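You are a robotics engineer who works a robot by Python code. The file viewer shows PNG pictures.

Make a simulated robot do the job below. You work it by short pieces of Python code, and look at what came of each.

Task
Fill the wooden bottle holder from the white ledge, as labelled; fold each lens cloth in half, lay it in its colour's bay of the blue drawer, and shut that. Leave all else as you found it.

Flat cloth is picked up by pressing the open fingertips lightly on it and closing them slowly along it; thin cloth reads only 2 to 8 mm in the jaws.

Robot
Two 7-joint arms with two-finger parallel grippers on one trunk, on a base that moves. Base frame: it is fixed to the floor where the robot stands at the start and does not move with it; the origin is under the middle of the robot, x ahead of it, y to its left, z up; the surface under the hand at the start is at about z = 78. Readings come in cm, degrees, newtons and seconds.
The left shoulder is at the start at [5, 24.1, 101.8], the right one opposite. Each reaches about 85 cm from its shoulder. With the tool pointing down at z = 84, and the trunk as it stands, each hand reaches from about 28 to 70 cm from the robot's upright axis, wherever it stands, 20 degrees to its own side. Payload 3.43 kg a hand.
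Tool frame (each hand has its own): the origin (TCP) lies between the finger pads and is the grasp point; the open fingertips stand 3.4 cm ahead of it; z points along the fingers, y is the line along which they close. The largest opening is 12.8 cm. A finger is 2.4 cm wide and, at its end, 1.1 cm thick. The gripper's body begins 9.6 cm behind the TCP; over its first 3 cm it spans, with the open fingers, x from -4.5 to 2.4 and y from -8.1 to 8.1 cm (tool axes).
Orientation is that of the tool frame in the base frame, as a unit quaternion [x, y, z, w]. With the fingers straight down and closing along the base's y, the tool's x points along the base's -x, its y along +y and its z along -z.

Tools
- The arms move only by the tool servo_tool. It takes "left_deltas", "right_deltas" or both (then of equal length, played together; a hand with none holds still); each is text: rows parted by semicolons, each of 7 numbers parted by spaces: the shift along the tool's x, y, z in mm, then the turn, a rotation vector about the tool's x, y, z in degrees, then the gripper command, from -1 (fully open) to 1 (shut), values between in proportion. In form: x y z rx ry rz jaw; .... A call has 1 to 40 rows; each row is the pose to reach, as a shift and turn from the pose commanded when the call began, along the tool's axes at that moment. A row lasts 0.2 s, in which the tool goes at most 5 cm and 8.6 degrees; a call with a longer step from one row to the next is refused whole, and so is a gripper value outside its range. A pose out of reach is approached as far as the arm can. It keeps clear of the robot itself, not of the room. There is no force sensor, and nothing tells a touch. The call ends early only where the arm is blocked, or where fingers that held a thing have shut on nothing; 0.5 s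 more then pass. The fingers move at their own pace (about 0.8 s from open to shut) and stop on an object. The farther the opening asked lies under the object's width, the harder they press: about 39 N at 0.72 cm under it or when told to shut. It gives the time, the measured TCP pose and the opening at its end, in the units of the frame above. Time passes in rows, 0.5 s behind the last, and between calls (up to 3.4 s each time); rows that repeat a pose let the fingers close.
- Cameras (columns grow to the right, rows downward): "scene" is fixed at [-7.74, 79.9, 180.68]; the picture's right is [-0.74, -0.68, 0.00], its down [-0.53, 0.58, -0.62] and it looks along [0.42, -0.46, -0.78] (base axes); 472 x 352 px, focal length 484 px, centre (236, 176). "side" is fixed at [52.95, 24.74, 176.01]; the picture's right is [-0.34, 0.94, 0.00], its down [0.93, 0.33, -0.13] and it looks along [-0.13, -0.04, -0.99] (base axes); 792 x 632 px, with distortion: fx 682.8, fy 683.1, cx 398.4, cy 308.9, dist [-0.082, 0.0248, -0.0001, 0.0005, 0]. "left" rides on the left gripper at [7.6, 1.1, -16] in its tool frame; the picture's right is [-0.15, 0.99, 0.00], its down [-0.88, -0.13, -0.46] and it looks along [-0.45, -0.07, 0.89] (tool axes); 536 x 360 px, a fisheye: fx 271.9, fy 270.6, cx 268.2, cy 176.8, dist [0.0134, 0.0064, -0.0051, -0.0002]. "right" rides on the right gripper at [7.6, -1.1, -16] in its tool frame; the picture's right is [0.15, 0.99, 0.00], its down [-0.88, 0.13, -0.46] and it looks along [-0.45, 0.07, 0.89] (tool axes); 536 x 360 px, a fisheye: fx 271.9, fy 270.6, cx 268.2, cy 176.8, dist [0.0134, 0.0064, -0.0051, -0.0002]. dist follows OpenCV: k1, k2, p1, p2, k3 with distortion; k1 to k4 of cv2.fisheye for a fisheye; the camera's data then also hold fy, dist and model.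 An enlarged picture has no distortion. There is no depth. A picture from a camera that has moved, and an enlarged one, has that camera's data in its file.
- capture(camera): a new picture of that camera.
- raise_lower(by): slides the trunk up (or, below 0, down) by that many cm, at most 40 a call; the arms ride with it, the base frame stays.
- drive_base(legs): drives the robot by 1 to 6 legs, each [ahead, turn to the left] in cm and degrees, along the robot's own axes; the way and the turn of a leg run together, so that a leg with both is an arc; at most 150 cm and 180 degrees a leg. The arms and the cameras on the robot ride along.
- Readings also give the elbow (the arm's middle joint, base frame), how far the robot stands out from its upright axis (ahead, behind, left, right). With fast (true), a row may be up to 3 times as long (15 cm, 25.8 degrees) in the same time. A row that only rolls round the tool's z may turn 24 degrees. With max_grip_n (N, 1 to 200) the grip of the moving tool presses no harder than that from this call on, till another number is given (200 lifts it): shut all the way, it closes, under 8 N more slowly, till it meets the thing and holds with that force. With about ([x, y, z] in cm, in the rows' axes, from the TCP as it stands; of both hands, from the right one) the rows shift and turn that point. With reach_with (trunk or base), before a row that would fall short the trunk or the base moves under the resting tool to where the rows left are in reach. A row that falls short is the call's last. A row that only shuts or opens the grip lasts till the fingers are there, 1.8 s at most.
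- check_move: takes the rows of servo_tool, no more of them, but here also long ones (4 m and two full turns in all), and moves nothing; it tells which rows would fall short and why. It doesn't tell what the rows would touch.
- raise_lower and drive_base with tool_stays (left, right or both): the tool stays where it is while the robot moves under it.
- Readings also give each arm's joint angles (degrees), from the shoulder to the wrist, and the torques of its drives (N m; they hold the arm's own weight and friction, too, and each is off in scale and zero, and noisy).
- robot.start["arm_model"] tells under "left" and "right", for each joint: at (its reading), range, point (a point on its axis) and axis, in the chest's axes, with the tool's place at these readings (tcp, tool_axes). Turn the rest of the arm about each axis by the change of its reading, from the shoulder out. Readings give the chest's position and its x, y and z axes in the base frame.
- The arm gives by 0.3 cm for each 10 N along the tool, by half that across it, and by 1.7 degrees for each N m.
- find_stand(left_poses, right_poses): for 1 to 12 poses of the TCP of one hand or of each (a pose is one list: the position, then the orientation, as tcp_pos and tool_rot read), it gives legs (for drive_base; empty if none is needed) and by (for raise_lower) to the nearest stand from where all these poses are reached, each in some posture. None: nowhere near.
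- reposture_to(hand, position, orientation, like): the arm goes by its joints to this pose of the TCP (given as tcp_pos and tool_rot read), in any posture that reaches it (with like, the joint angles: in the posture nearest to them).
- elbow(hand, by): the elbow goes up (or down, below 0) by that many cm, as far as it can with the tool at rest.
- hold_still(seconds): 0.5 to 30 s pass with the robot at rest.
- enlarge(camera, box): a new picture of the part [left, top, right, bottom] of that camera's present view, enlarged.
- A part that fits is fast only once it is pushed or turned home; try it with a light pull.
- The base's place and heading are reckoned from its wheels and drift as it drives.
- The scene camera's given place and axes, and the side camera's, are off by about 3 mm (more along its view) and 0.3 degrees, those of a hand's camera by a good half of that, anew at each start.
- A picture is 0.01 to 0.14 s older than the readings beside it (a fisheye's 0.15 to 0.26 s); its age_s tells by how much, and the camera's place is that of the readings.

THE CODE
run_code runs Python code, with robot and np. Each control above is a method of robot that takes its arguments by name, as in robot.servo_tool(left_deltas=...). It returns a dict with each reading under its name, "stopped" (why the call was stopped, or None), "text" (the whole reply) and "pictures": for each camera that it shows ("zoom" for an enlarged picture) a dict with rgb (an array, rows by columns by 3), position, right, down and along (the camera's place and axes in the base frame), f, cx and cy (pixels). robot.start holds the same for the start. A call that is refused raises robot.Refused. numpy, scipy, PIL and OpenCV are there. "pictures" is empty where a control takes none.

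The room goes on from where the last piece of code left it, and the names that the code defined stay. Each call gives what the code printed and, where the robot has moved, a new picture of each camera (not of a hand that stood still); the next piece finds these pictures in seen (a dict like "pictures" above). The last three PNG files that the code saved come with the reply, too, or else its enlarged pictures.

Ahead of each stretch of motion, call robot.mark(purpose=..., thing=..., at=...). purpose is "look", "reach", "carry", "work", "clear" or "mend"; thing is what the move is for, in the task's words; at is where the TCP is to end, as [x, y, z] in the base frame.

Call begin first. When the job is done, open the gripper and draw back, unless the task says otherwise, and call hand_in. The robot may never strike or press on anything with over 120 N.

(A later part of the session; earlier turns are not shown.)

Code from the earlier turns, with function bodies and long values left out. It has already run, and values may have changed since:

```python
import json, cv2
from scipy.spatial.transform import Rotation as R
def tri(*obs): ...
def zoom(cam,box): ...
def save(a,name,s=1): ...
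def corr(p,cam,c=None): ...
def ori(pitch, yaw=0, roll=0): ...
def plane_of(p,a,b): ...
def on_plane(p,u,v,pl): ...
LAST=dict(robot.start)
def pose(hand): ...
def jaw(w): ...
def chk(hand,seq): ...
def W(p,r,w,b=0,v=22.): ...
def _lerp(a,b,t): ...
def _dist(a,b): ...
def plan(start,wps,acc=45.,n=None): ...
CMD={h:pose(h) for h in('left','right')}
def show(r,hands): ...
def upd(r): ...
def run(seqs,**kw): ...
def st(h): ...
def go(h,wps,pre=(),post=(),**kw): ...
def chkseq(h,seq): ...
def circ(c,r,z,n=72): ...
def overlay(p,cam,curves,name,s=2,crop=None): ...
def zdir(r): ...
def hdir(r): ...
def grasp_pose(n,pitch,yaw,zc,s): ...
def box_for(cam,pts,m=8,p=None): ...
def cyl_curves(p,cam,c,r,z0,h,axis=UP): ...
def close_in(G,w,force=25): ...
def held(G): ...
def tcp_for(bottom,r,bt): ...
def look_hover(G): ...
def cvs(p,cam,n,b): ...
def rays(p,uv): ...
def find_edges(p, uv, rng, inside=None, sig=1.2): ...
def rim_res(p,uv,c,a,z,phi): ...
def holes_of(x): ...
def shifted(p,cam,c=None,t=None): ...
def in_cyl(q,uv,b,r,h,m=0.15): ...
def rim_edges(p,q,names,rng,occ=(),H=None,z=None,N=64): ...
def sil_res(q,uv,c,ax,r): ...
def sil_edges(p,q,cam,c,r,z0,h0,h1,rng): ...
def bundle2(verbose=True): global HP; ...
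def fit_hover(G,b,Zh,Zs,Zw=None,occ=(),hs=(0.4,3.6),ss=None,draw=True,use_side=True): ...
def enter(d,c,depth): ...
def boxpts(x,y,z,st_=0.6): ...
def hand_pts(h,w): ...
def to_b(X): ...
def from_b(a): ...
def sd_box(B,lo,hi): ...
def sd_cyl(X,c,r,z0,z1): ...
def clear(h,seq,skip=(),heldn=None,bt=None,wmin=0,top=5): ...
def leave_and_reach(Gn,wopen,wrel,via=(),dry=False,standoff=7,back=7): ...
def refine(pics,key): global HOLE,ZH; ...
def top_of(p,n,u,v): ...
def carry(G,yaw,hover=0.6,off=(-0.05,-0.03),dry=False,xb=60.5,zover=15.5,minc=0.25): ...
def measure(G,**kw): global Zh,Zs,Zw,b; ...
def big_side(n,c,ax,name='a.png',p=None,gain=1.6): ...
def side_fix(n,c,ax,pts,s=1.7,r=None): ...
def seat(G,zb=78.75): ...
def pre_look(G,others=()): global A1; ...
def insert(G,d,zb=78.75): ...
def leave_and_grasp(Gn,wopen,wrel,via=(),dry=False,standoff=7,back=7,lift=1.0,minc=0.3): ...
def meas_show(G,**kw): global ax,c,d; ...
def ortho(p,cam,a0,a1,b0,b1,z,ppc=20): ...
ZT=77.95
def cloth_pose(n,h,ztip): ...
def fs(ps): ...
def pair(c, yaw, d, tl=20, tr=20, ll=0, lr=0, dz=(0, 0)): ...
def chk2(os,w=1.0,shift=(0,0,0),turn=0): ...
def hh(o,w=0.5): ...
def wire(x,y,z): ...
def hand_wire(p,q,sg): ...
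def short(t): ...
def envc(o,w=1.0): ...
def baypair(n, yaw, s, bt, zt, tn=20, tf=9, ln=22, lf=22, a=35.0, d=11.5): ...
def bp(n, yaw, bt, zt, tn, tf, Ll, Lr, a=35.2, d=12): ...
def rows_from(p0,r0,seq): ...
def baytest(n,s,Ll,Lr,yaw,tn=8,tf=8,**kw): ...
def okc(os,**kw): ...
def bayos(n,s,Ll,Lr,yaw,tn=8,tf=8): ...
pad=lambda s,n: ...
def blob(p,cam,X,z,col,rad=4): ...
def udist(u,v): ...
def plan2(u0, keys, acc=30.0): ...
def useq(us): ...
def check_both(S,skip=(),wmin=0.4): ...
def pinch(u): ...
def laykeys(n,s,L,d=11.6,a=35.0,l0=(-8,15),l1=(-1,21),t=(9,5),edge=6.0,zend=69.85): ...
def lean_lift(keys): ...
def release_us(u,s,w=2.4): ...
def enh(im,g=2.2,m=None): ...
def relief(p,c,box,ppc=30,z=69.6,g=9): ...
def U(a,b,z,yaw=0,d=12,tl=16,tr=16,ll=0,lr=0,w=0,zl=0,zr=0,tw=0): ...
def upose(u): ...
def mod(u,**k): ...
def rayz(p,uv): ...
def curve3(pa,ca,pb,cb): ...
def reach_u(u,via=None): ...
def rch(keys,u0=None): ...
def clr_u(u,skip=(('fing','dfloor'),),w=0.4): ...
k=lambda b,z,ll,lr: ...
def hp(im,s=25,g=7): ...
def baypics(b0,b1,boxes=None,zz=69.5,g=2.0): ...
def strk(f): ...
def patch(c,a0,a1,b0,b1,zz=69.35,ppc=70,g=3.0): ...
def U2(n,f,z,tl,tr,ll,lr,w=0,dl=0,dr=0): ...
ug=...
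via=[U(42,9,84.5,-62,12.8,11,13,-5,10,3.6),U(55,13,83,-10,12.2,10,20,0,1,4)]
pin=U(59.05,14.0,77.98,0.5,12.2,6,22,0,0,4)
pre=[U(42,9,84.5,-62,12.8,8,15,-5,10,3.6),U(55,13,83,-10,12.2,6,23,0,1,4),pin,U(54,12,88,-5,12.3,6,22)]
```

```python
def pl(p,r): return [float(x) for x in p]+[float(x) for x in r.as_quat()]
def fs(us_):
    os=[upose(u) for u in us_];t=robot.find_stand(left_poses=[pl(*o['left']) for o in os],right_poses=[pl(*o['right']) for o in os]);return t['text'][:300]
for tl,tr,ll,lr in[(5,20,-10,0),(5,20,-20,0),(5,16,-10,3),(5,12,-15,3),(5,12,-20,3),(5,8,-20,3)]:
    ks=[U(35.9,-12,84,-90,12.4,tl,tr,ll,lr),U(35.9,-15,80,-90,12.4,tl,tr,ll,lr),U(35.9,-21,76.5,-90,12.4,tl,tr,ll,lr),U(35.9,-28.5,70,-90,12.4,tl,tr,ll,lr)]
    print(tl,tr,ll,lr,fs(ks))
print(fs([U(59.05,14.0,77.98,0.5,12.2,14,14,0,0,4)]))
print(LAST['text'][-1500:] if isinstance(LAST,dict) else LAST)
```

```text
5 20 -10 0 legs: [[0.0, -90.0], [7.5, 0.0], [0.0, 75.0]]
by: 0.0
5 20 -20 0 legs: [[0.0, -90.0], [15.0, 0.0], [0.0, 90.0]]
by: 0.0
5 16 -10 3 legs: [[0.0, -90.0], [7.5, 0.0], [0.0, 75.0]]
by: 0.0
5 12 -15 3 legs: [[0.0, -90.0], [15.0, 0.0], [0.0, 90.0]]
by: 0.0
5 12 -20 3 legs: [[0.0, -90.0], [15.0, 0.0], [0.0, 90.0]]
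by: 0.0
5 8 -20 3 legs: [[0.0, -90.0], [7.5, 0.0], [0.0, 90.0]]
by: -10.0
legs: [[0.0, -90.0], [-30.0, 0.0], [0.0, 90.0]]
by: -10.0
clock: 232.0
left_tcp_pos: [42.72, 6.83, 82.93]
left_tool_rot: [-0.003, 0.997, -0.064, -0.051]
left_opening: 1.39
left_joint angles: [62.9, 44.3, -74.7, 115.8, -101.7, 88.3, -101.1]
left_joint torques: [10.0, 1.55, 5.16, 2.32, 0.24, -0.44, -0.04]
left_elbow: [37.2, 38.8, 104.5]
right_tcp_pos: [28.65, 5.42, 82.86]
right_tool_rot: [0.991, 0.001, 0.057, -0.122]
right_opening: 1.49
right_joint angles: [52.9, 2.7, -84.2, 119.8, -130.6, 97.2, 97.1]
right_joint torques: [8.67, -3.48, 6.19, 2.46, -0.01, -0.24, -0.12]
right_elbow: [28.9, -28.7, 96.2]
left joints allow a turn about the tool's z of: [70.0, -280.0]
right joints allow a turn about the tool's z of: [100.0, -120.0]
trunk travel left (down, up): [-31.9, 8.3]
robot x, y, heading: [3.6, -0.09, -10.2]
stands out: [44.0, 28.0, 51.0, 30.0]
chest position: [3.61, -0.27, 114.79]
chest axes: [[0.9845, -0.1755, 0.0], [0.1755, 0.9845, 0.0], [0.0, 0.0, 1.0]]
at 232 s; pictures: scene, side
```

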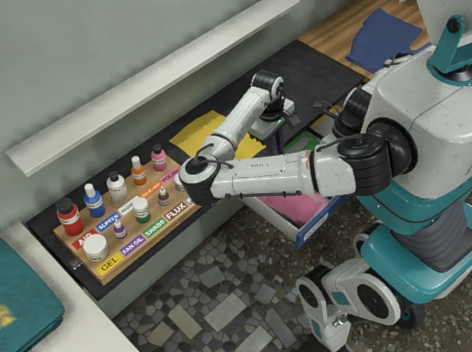

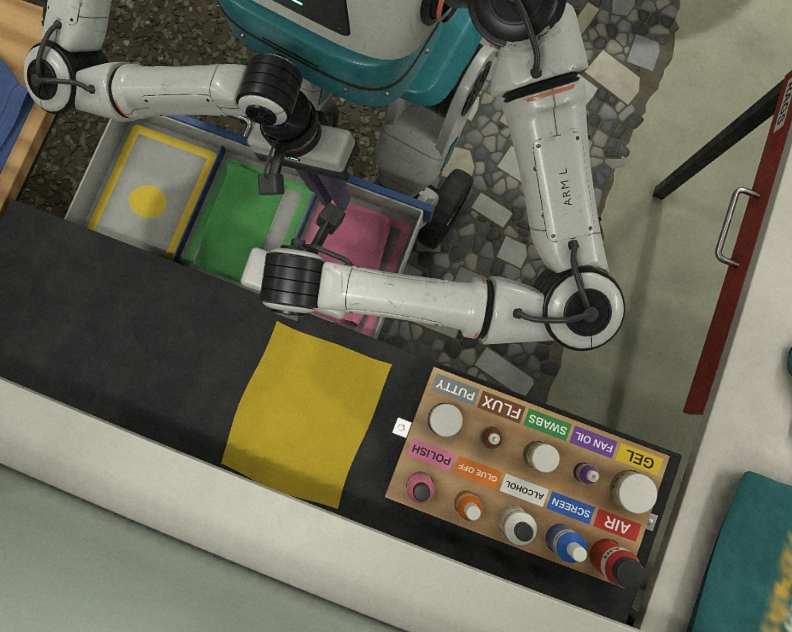

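```python
B0=np.array([3.61,-0.27,0]);H0=-10.1
def arc(ah,tn):
    th=np.radians(tn);h=np.radians(H0)
    c=ah if abs(tn)<1e-6 else 2*ah/th*np.sin(th/2)
    return B0+c*np.array([np.cos(h+th/2),np.sin(h+th/2),0]),H0+tn
def emu(leg):
    Bn,Hn=arc(*leg);Rr=R.from_euler('z',H0-Hn,degrees=True)
    return lambda p,r:(B0+Rr.apply(p-Bn),Rr*r)
def rch_emu(keys,leg,first=None):
    T=emu(leg);us=[keys[0]]+plan2(keys[0],[(v,1,25) for v in keys[1:-1]]+[(keys[-1],0,25)]);S=useq(us)
    S={h:[(*T(p,r),w) for p,r,w in s] for h,s in S.items()}
    t=robot.check_move(**{h+'_deltas':rows_from(*CMD[h],s[:40]) for h,s in S.items()})['text'];return t.replace('\n',' ')
for leg in[(-5,-10),(-8,-10),(-5,-16),(-8,-16),(-3,-20),(-7,-22)]:
  for tl,tr,ll,lr in[(5,20,-6,0),(5,20,-14,0),(5,17,-12,2)]:
    ks=[U(41,-4,88,-65,12.4,tl,tr,-3,0),U(35.9,-11,85,-90,12.4,tl,tr,ll*.7,lr),U(35.9,-15,80,-90,12.4,tl,tr,ll*.8,lr),U(35.9,-21,76.5,-90,12.4,tl,tr,ll,lr),U(35.9,-27.3,70,-90,12.4,tl,tr,ll,lr),U(35.9,-28.6,70.7,-90,12.4,tl,tr,ll,lr,2.2),U(35.9,-28,78,-90,12.4,tl,tr,ll,lr,2.2)]
    print(leg,tl,tr,ll,lr,rch_emu(ks,leg)[:150])
```

```text
(-5, -10) 5 20 -6 0 left hand would fall short: row 12, 13 (row 12: the arm would meet the robot's body; short by 2.3 cm and 0.0 degrees; another posture of the arm reach
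(-5, -10) 5 20 -14 0 every row is in reach
(-5, -10) 5 17 -12 2 every row is in reach
(-8, -10) 5 20 -6 0 left hand would fall short: row 11, 12, 13, 14, 15, 16 (row 11: the arm would meet the robot's body; short by 2.3 cm and 0.0 degrees; no clear posture
(-8, -10) 5 20 -14 0 every row is in reach
(-8, -10) 5 17 -12 2 left hand would fall short: row 12 (row 12: the arm would meet the robot's body; short by 1.3 cm and 0.0 degrees; another posture of the arm reaches t
(-5, -16) 5 20 -6 0 every row is in reach
(-5, -16) 5 20 -14 0 every row is in reach
(-5, -16) 5 17 -12 2 every row is in reach
(-8, -16) 5 20 -6 0 every row is in reach
(-8, -16) 5 20 -14 0 every row is in reach
(-8, -16) 5 17 -12 2 every row is in reach
(-3, -20) 5 20 -6 0 every row is in reach
(-3, -20) 5 20 -14 0 every row is in reach
(-3, -20) 5 17 -12 2 every row is in reach
(-7, -22) 5 20 -6 0 every row is in reach
(-7, -22) 5 20 -14 0 every row is in reach
(-7, -22) 5 17 -12 2 every row is in reach
at 232 s; pictures: scene, side
```

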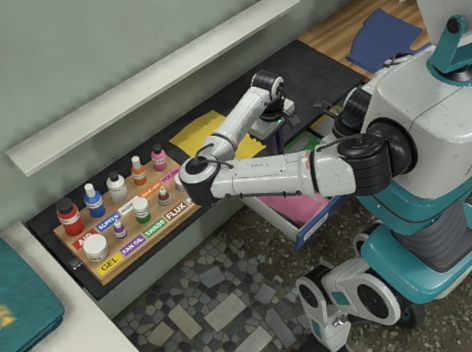

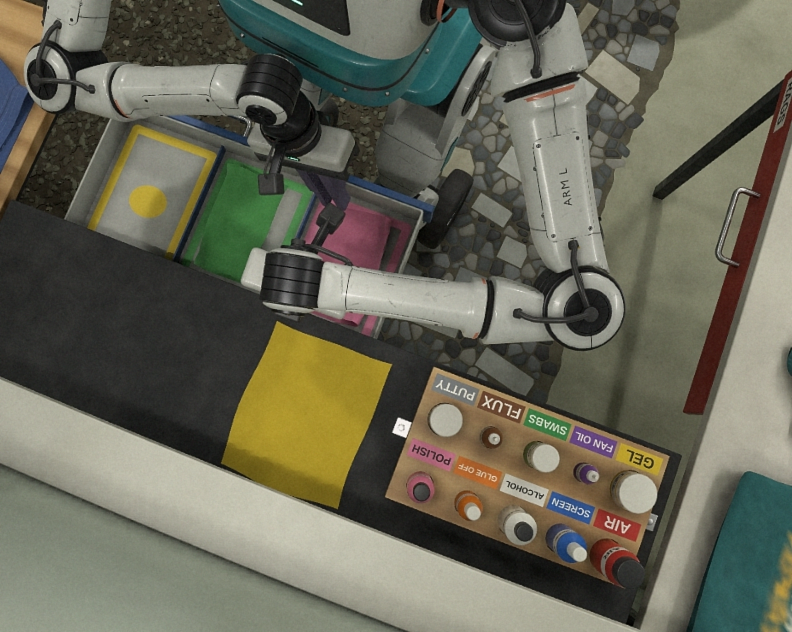

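```python
zs=zoom('side',[200,0,520,255]);zc=zoom('scene',[270,170,470,350])
save(zs['rgb'],'a.png');save(zc['rgb'],'b.png',2)
print(zs['rgb'].shape,zc['rgb'].shape)
```

```text
(632, 792, 3) (352, 472, 3)
at 232 s; pictures: a.png, b.png
```

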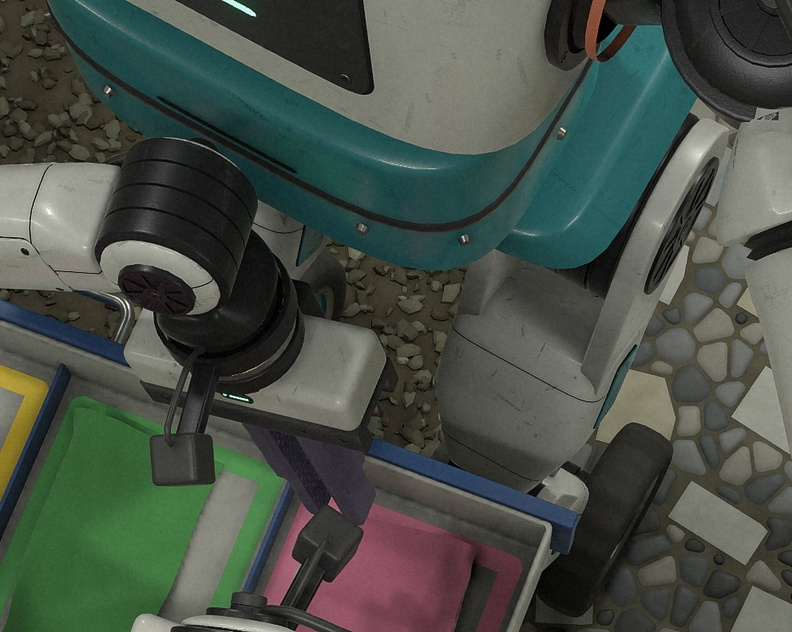

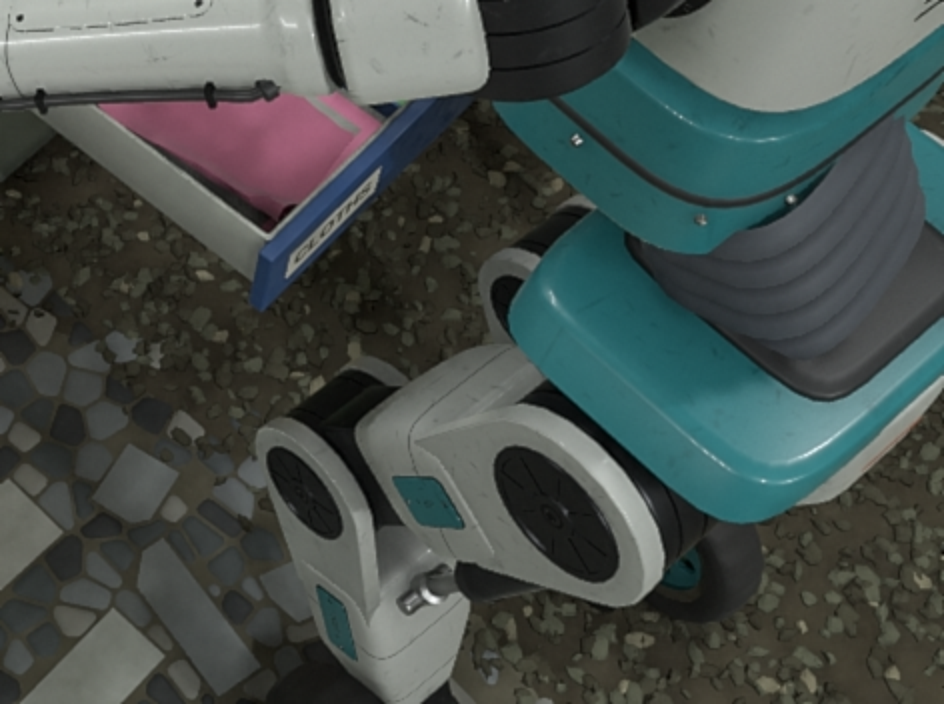

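```python
Sc,Cc=corr(zs,'side'),corr(zc,'scene')
for n,s_,c_ in[('hip corner',(578,240),(545,300)),('hip joint',(682,228),(555,513)),('waist screw',(464,239),(701,219)),('knee',(565,485),(275,435))]:
    X,e=tri((Sc,*s_),(Cc,c_[0]/2,c_[1]/2));print(n,np.round(to_b(X),1),e)
zy=zoom('side',[215,310,400,515]);im=ortho(zy,'side',46,72,3,25,ZT,30);save(im,'y.png')
pin=U(59.05,14.0,77.98,0.5,12.4,6,22,0,0,4)
keys=[(U(42,9,84,-62,12.8,7,14,-5,10,3.4),6,26),(U(55.5,13.2,82.5,-8,12.4,6,23,0,1,4),3,22),(mod(pin,z=79.6),0,12)]
us=plan2(ug,keys);S=useq(us)
ok=check_both(S,skip=[('fing','dfloor')]);print(ok,rch([k[0] for k in keys]+[pin])[:100])
if ok:
    robot.mark(purpose='reach',thing='yellow lens cloth',at=[float(x) for x in upose(pin)['right'][0]])
    r=run(S,max_grip_n=18);ug=us[-1]
    P={c:robot.capture(camera=c)['pictures'][c] for c in ['left','right','side','scene']}
    save(np.hstack([ortho(P[c],c,44,74,1,28,ZT,18) for c in('left','right','side')]),'o.png')
```

```text
hip corner [ 8. 14. 80.] [0.48, 0.48]
hip joint [ 0.4 19.4 69.9] [0.03, 0.03]
waist screw [ 6.7  4.5 78.5] [4.21, 4.21]
knee [17.9 19.4 57.5] [2.4, 2.4]
17 every row is in reach
clearance [(('fing', 'bench'), (1.67, 16)), (('body', 'ledge'), (1.81, 14)), (('body', 'polish'), (6.52, 16))]
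clearance [(('fing', 'bench'), (1.59, 16)), (('body', 'ledge'), (2.32, 15)), (('fing', 'dfront'), (4.52, 0))]
hand-hand (1.3, 'cam', 'cam', 7)
True every row is in reach
t=235.9 | left p=[59.3  19.45 83.01] err=[-0.074  0.024 -0.065] ang=0.29 open=3.84 q=[64, 50, -67, 86, -102, 87, -47] | right p=[59.27  5.39 83.14] err=[ 0.041 -0.008  0.05 ] ang=0.31 open=4.01 q=[74, -16, -75, 32, -96, 74, -56] chest 114.79
at 236 s; pictures: scene, right, left, side, y.png, o.png
```

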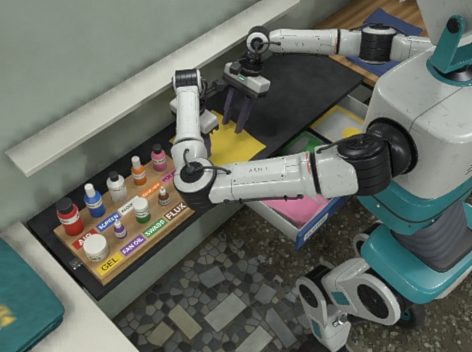

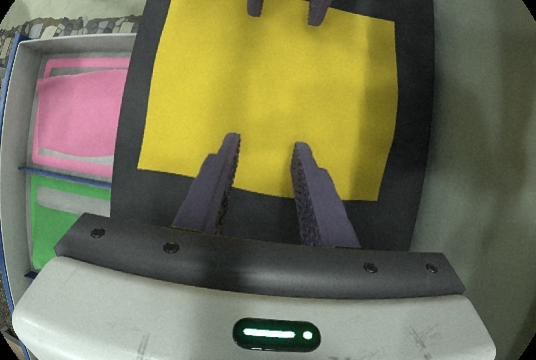

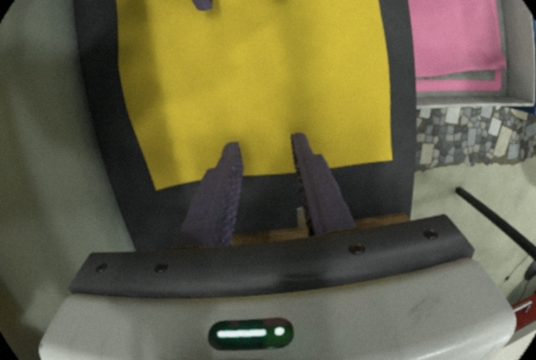

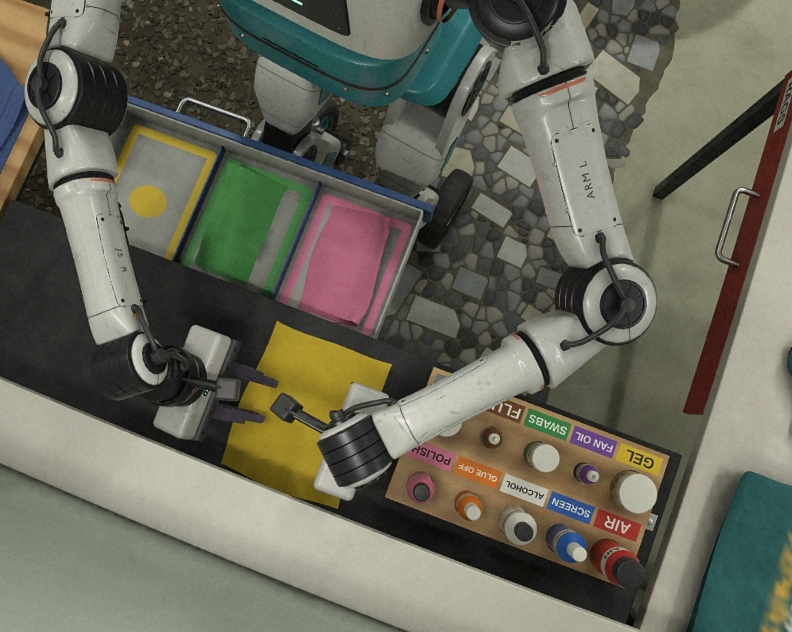

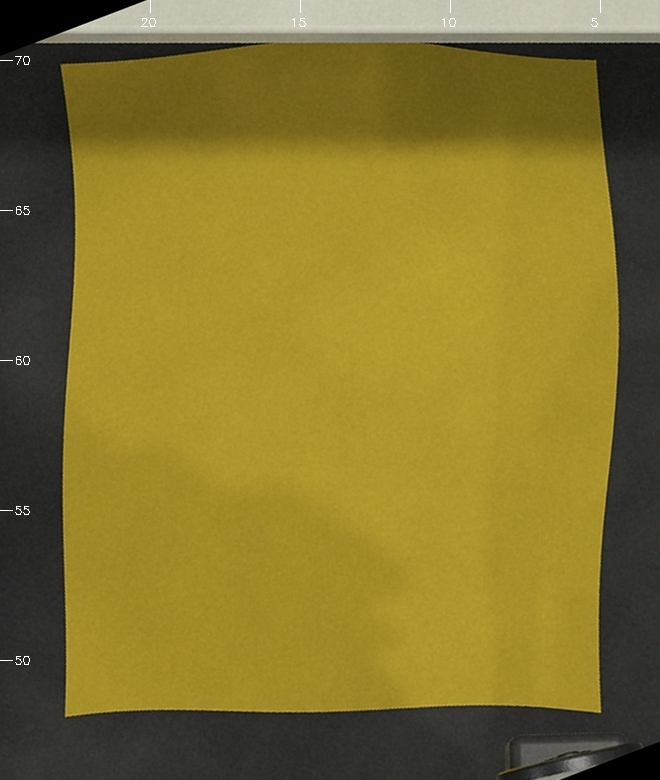

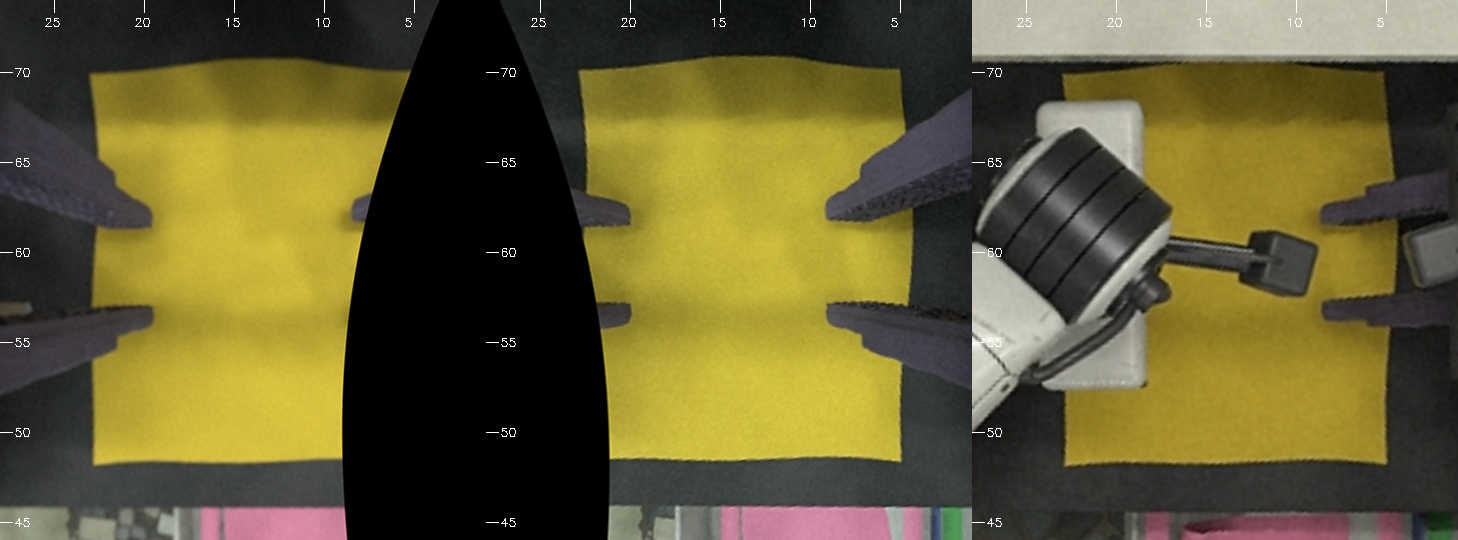

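```python
pin=U(59.17,13.75,77.98,0.8,12.4,6,22,0,0,4)
us=plan2(ug,[(pin,0,4)]);r=run(useq(us),max_grip_n=18);ug=us[-1]
robot.mark(purpose='work',thing='yellow lens cloth',at=[float(x) for x in upose(pin)['right'][0]])
e=[pose(h)[0][2]-CMD[h][0][2] for h in('left','right')];print(e)
if min(e)>0.12:
    r,ug=pinch(ug)
    P={c:robot.capture(camera=c)['pictures'][c] for c in ['left','right','side','scene']}
    save(np.hstack([enh(ortho(P[c],c,44,74,1,28,ZT,18),1.5) for c in('left','right','side')]),'o.png')
    z1=zoom('left',[150,0,390,220]);z2=zoom('right',[150,0,390,220])
    save(np.hstack([enh(z1['rgb'],1.8),enh(z2['rgb'],1.8)]),'z1.png',1.2)
```

```text
t=236.7 | left p=[59.43 19.23 81.66] err=[-0.025  0.056  0.205] ang=0.44 open=3.84 q=[63, 49, -68, 85, -103, 86, -48] | right p=[59.41  5.23 81.72] err=[0.027 0.085 0.25 ] ang=0.17 open=4.01 q=[73, -18, -75, 27, -96, 73, -60] chest 114.82 
[np.float64(0.20454993880697714), np.float64(0.25042896039860807)]
t=240.7 | left p=[59.43 19.09 81.68] err=[-0.025 -0.084  0.225] ang=0.26 open=0.19 q=[63, 48, -68, 85, -103, 86, -47] | right p=[59.37  5.23 81.71] err=[-0.013  0.085  0.24 ] ang=0.24 open=0.19 q=[73, -17, -75, 29, -96, 73, -59] chest 114.79
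at 241 s; pictures: scene, right, left, side, o.png, z1.png
```

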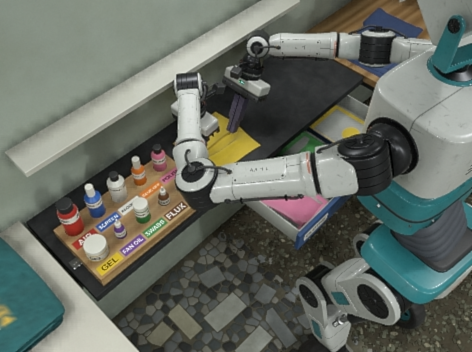

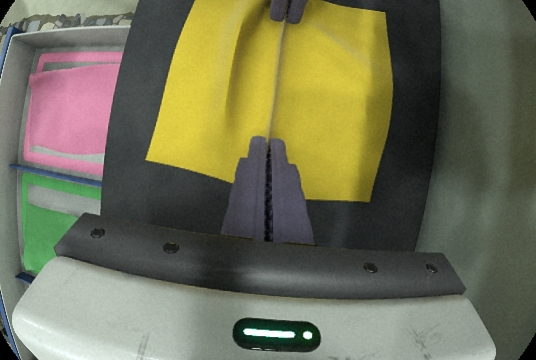

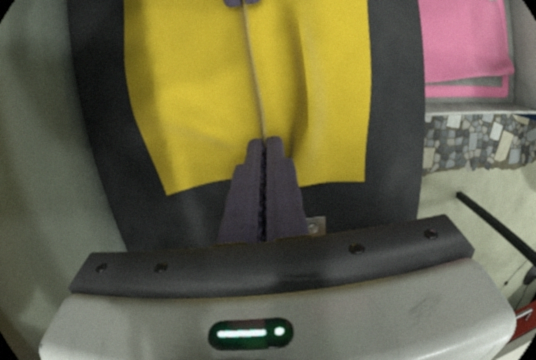

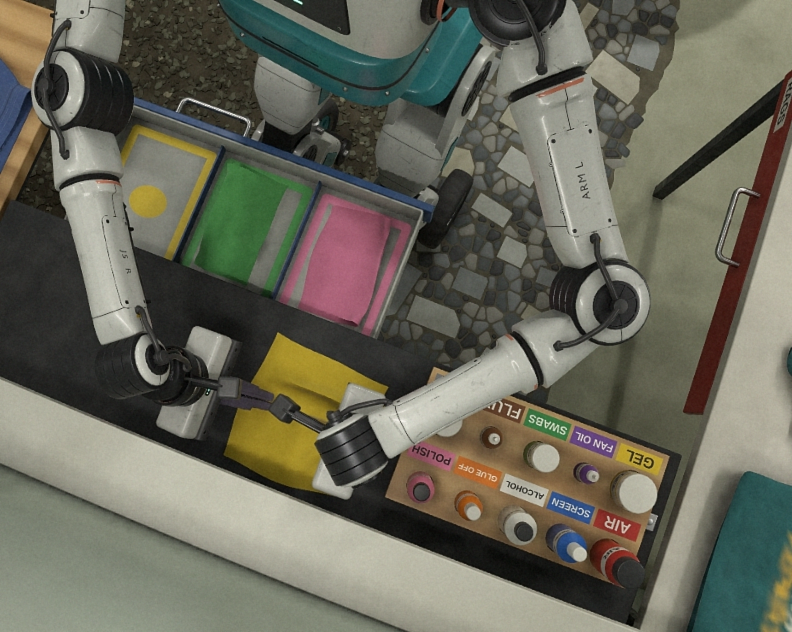

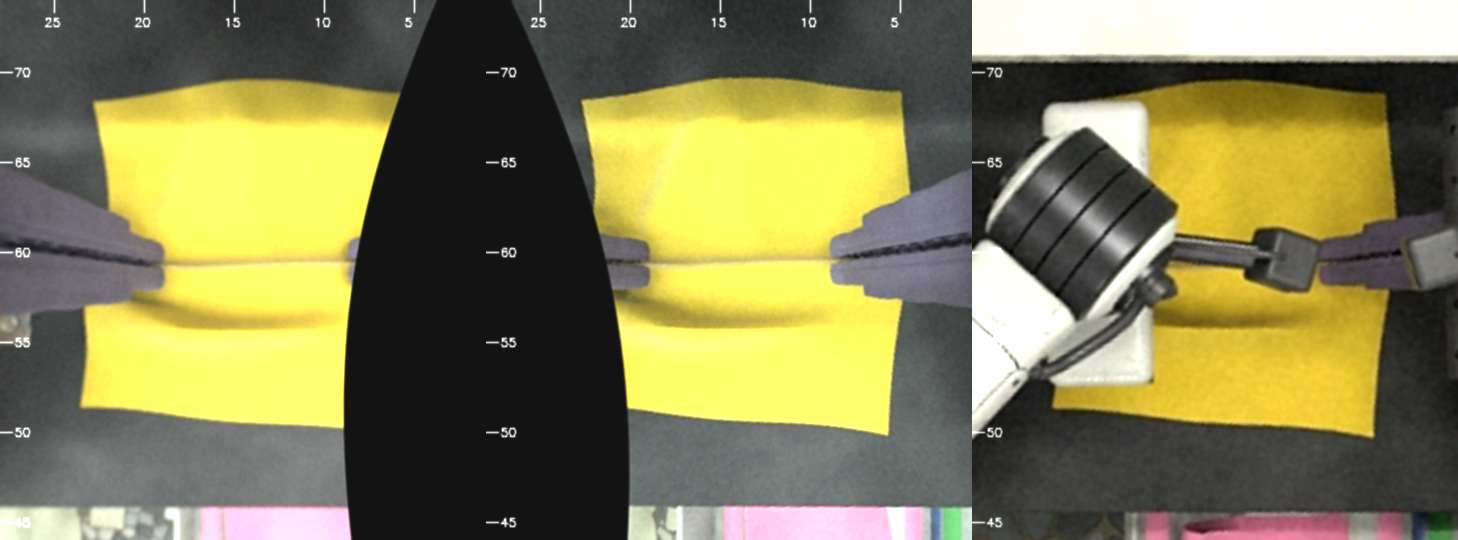

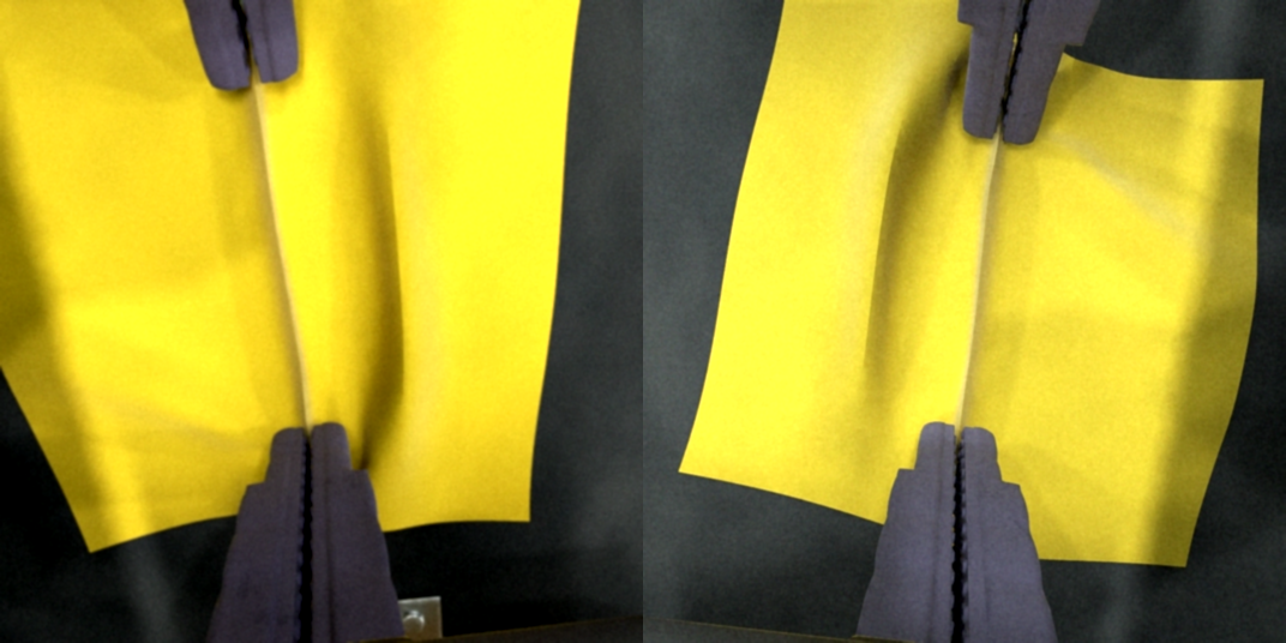

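```python
keys=[(U(58.9,13.75,80.0,0.8,12.5,6,22),1.0,7),(U(57.2,13.7,82.8,0.8,12.55,6,22),1.5,9),(U(56.0,13.5,88.2,-1,12.55,6,22,-1,0),2.5,13),
      (U(50.5,13,89,-24,12.55,6,21.5,-3,0),0,16)]
us=plan2(ug,keys);S=useq(us)
ok=check_both(S,skip=[('fing','bench')]);print(ok)
if ok:
    robot.mark(purpose='carry',thing='yellow lens cloth',at=[float(x) for x in upose(U(35.9,-27.3,70,-90,12.55,5,20,-8,2))['right'][0]])
    r=run(S,max_grip_n=18);ug=us[-1]
    before={h:pose(h) for h in('left','right')};c0=np.array(r['chest position']);x0=np.array(r['chest axes'][0])
    r=robot.drive_base(legs=[[-7,-16]]);upd(r);print(r['text'])
```

```text
12 every row is in reach
clearance [(('body', 'ledge'), (1.49, 2)), (('body', 'polish'), (6.02, 0)), (('fing', 'holder'), (6.8, 0))]
clearance [(('body', 'ledge'), (1.42, 2)), (('cam', 'ledge'), (6.74, 0)), (('fing', 'ledge'), (8.17, 4))]
hand-hand (2.4, 'cam', 'cam', 9)
True
t=243.6 | left p=[53.32 18.04 92.46] err=[-0.07  -0.074 -0.011] ang=0.45 open=0.19 q=[70, 56, -62, 104, -94, 97, -59] | right p=[47.65  5.24 92.5 ] err=[0.101 0.017 0.007] ang=0.27 open=0.19 q=[77, 4, -76, 91, -107, 82, 9] chest 114.77 
clock: 245.5
left_tcp_pos: [49.57, 5.78, 92.52]
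left_tool_rot: [-0.408, 0.911, -0.049, -0.038]
left_opening: 0.19
left_joint angles: [70.4, 56.2, -62.5, 104.6, -94.0, 97.2, -59.8]
left_joint torques: [10.0, 3.7, 5.5, 0.86, -0.58, -0.06, 0.04]
left_elbow: [39.0, 35.7, 109.3]
right_tcp_pos: [40.6, -4.96, 92.47]
right_tool_rot: [0.894, 0.405, 0.172, -0.08]
right_opening: 0.19
right_joint angles: [76.6, 3.9, -75.9, 91.4, -106.7, 81.6, 9.1]
right_joint torques: [13.6, -0.62, 7.44, 0.78, 0.24, 0.53, 0.05]
right_elbow: [17.8, -35.4, 108.0]
trunk travel left (down, up): [-31.9, 8.2]
robot x, y, heading: [-2.95, 1.56, -26.4]
stands out: [52.0, 28.0, 56.0, 30.0]
chest position: [-3.23, 1.95, 114.77]
chest axes: [[0.897, -0.442, 0.0002], [0.442, 0.897, 0.0003], [-0.0003, -0.0002, 1.0]]
at 246 s; pictures: scene, right, left, side
```

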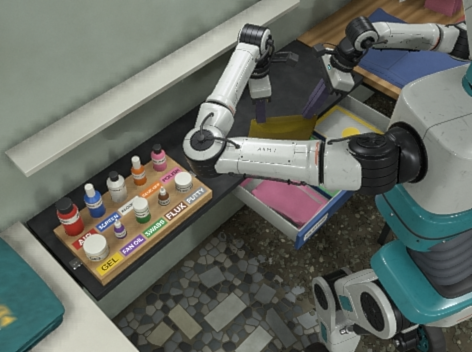

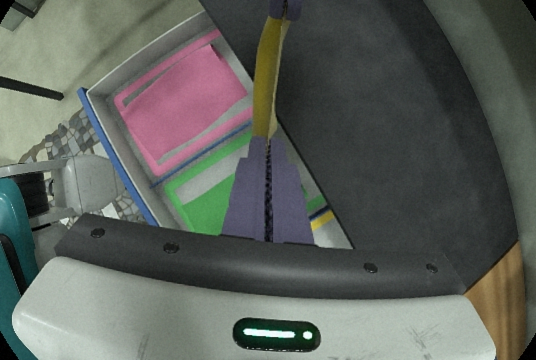

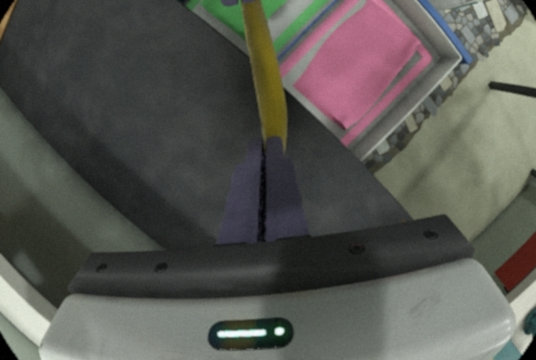

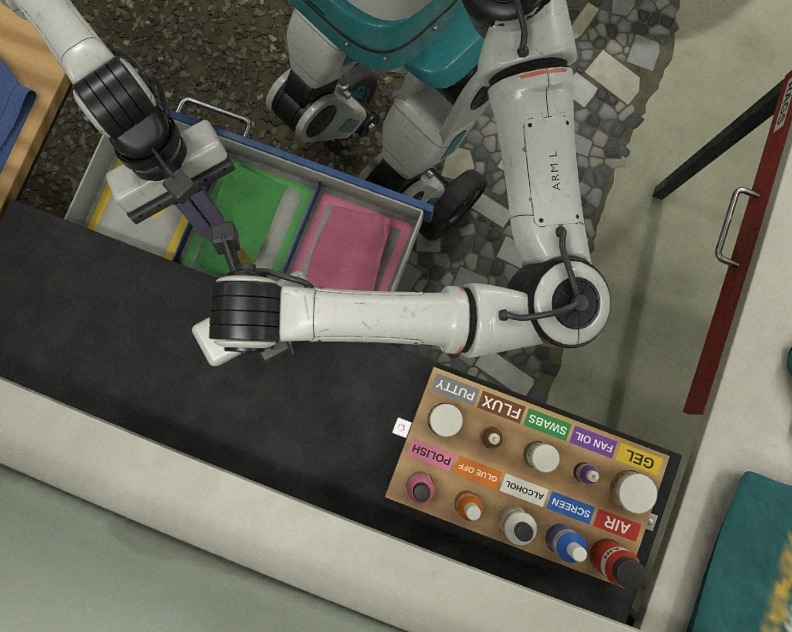

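```python
c1=np.array(LAST['chest position']);x1=np.array(LAST['chest axes'][0])
dH=np.degrees(np.arctan2(x1[1],x1[0])-np.arctan2(x0[1],x0[0]));Rr=R.from_euler('z',dH,degrees=True);print(dH)
Tr=lambda p:np.r_[(c1+Rr.apply(p-c0))[:2],p[2]]
for h in CMD: CMD[h]=(Tr(CMD[h][0]),Rr*CMD[h][1])
ab=to_b(Tr(from_b(ug[:3])));ug=mod(ug,a=ab[0],b=ab[1],yaw=ug[3]+dH);print(ug)
for h in CMD: print(h,np.round(pose(h)[0]-CMD[h][0],2),np.round(upose(ug)[h][0]-CMD[h][0],3),np.degrees((pose(h)[1]*CMD[h][1].inv()).magnitude()))
B0=np.r_[c1[:2],0];H0=np.degrees(np.arctan2(x1[1],x1[0]))
k=lambda b,z,ll,lr,a=35.9:U(a,b,z,-90,12.6,5,20,ll,lr)
keys=[(U(39.5,-6,88.8,-70,12.6,5.5,20.5,-5,1),3,18),(k(-10.5,87,-6,2),2,16),(k(-13.6,83.2,-6,2),0,12)]
us=plan2(ug,keys);S=useq(us)
print(rch([q[0] for q in keys]+[k(-14.8,80.3,-6,2),k(-21,76.8,-7,2),k(-27.3,70,-8,3),mod(k(-28.6,70.7,-8,3),w=2.2),k(-28,78,-8,3)])[:300])
ok=check_both(S,skip=[]);print(ok)
if ok:
    r=run(S,max_grip_n=18);ug=us[-1]
    P={c:robot.capture(camera=c)['pictures'][c] for c in ['left','right','side','scene']}
    save(np.hstack([ortho(P[c],c,22,48,-35,21,69.3,9) for c in('left','right','side')]),'o.png')
    z1=zoom('left',[170,0,370,200]);z2=zoom('right',[170,0,370,200])
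    save(np.hstack([enh(z1['rgb'],1.6),enh(z2['rgb'],1.6)]),'z1.png',1.2)
```

```text
-16.124390436120603
[ 45.45    1.546  89.    -40.124  12.55    6.     21.5    -3.      0.      0.      0.      0.      0.   ]
left [-0.14 -0.    0.05] [ 0. -0. -0.] 0.5706321695603916
right [ 0.08  0.02 -0.02] [ 0. -0.  0.] 0.433406650870876
every row is in reach
14 every row is in reach
clearance [(('fing', 'bench'), (5.55, 13)), (('body', 'ledge'), (9.78, 0)), (('fing', 'div1'), (10.99, 13))]
clearance [(('fing', 'dfront'), (8.27, 13)), (('fing', 'div1'), (10.76, 13)), (('fing', 'bench'), (11.66, 0))]
hand-hand (1.6, 'cam', 'cam', 10)
True
t=249.4 | left p=[ 41.93 -14.09  86.78] err=[-0.306 -0.036  0.133] ang=0.46 open=0.19 q=[72, 23, -73, 89, -102, 93, -92] | right p=[ 28.3  -14.21  86.56] err=[ 0.13   0.041 -0.141] ang=0.18 open=0.19 q=[67, 22, -82, 126, -127, 94, 73] chest 114.77
at 250 s; pictures: scene, right, left, side, o.png, z1.png
```

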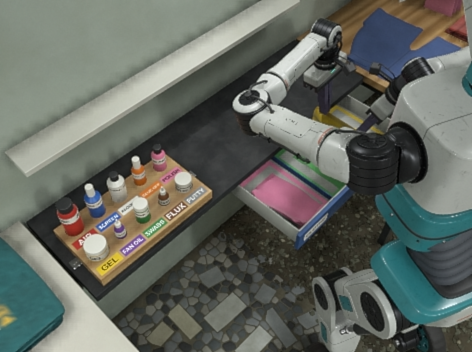

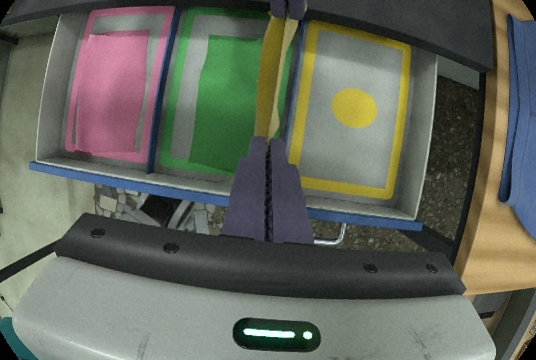

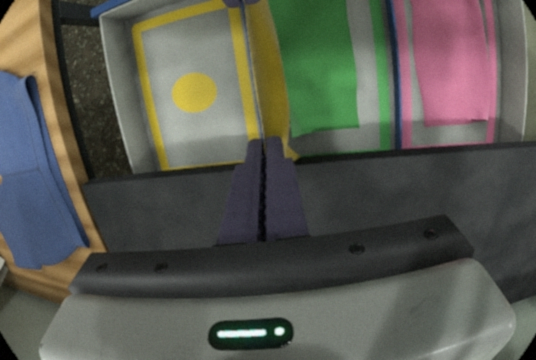

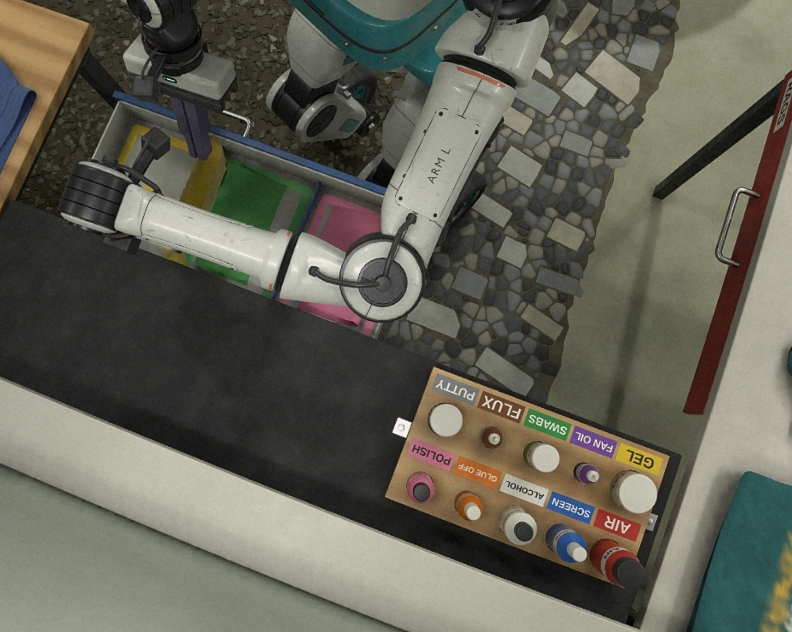

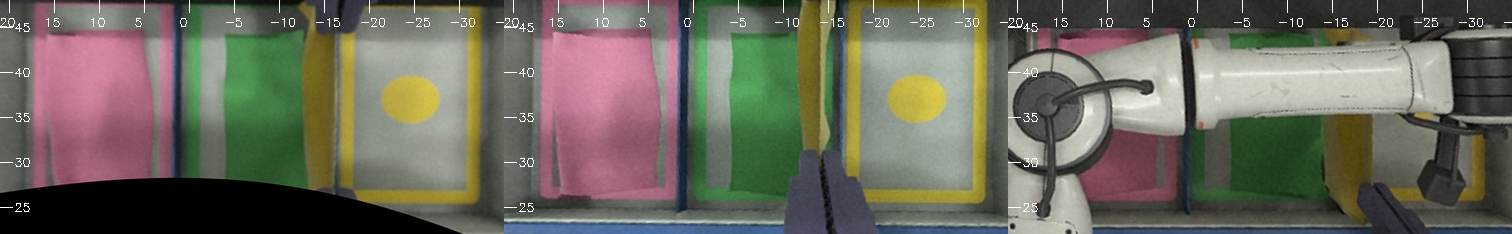

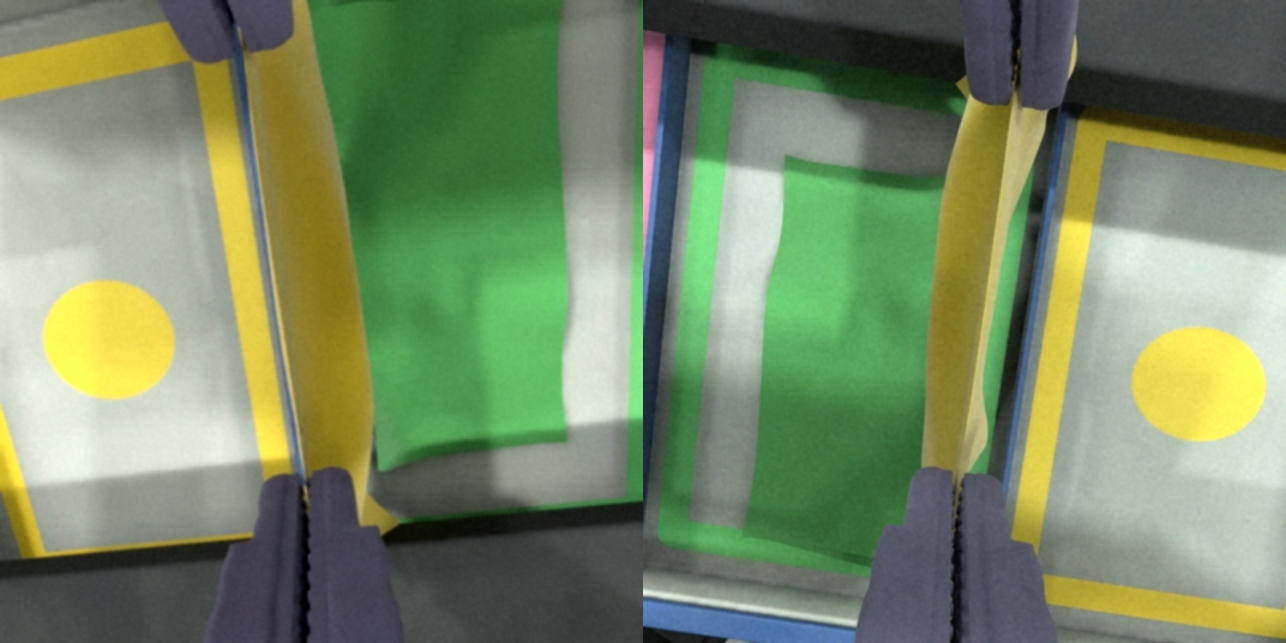

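```python
za=zoom('left',[255,125,325,195]);zb=zoom('right',[245,0,325,80]);zs=zoom('side',[140,215,220,295])
save(np.hstack([cv2.resize(enh(z_['rgb'],1.8),(520,520)) for z_ in(za,zb,zs)]),'z1.png')
save(np.hstack([patch('right',24,34,-34,-26,g=1.5,ppc=50),patch('side',24,34,-34,-26,g=1.5,ppc=50),patch('left',39,49,-34,-26,g=1.5,ppc=50),patch('side',39,49,-34,-26,g=1.5,ppc=50)]),'o.png')
save(np.hstack([patch('right',24,34,-6,3,g=1.5,ppc=50),patch('side',24,34,-6,3,g=1.5,ppc=50),patch('left',39,49,-6,3,g=1.5,ppc=50),patch('side',39,49,-6,3,g=1.5,ppc=50)]),'o2.png')
```

```text
at 250 s; pictures: z1.png, o.png, o2.png
```

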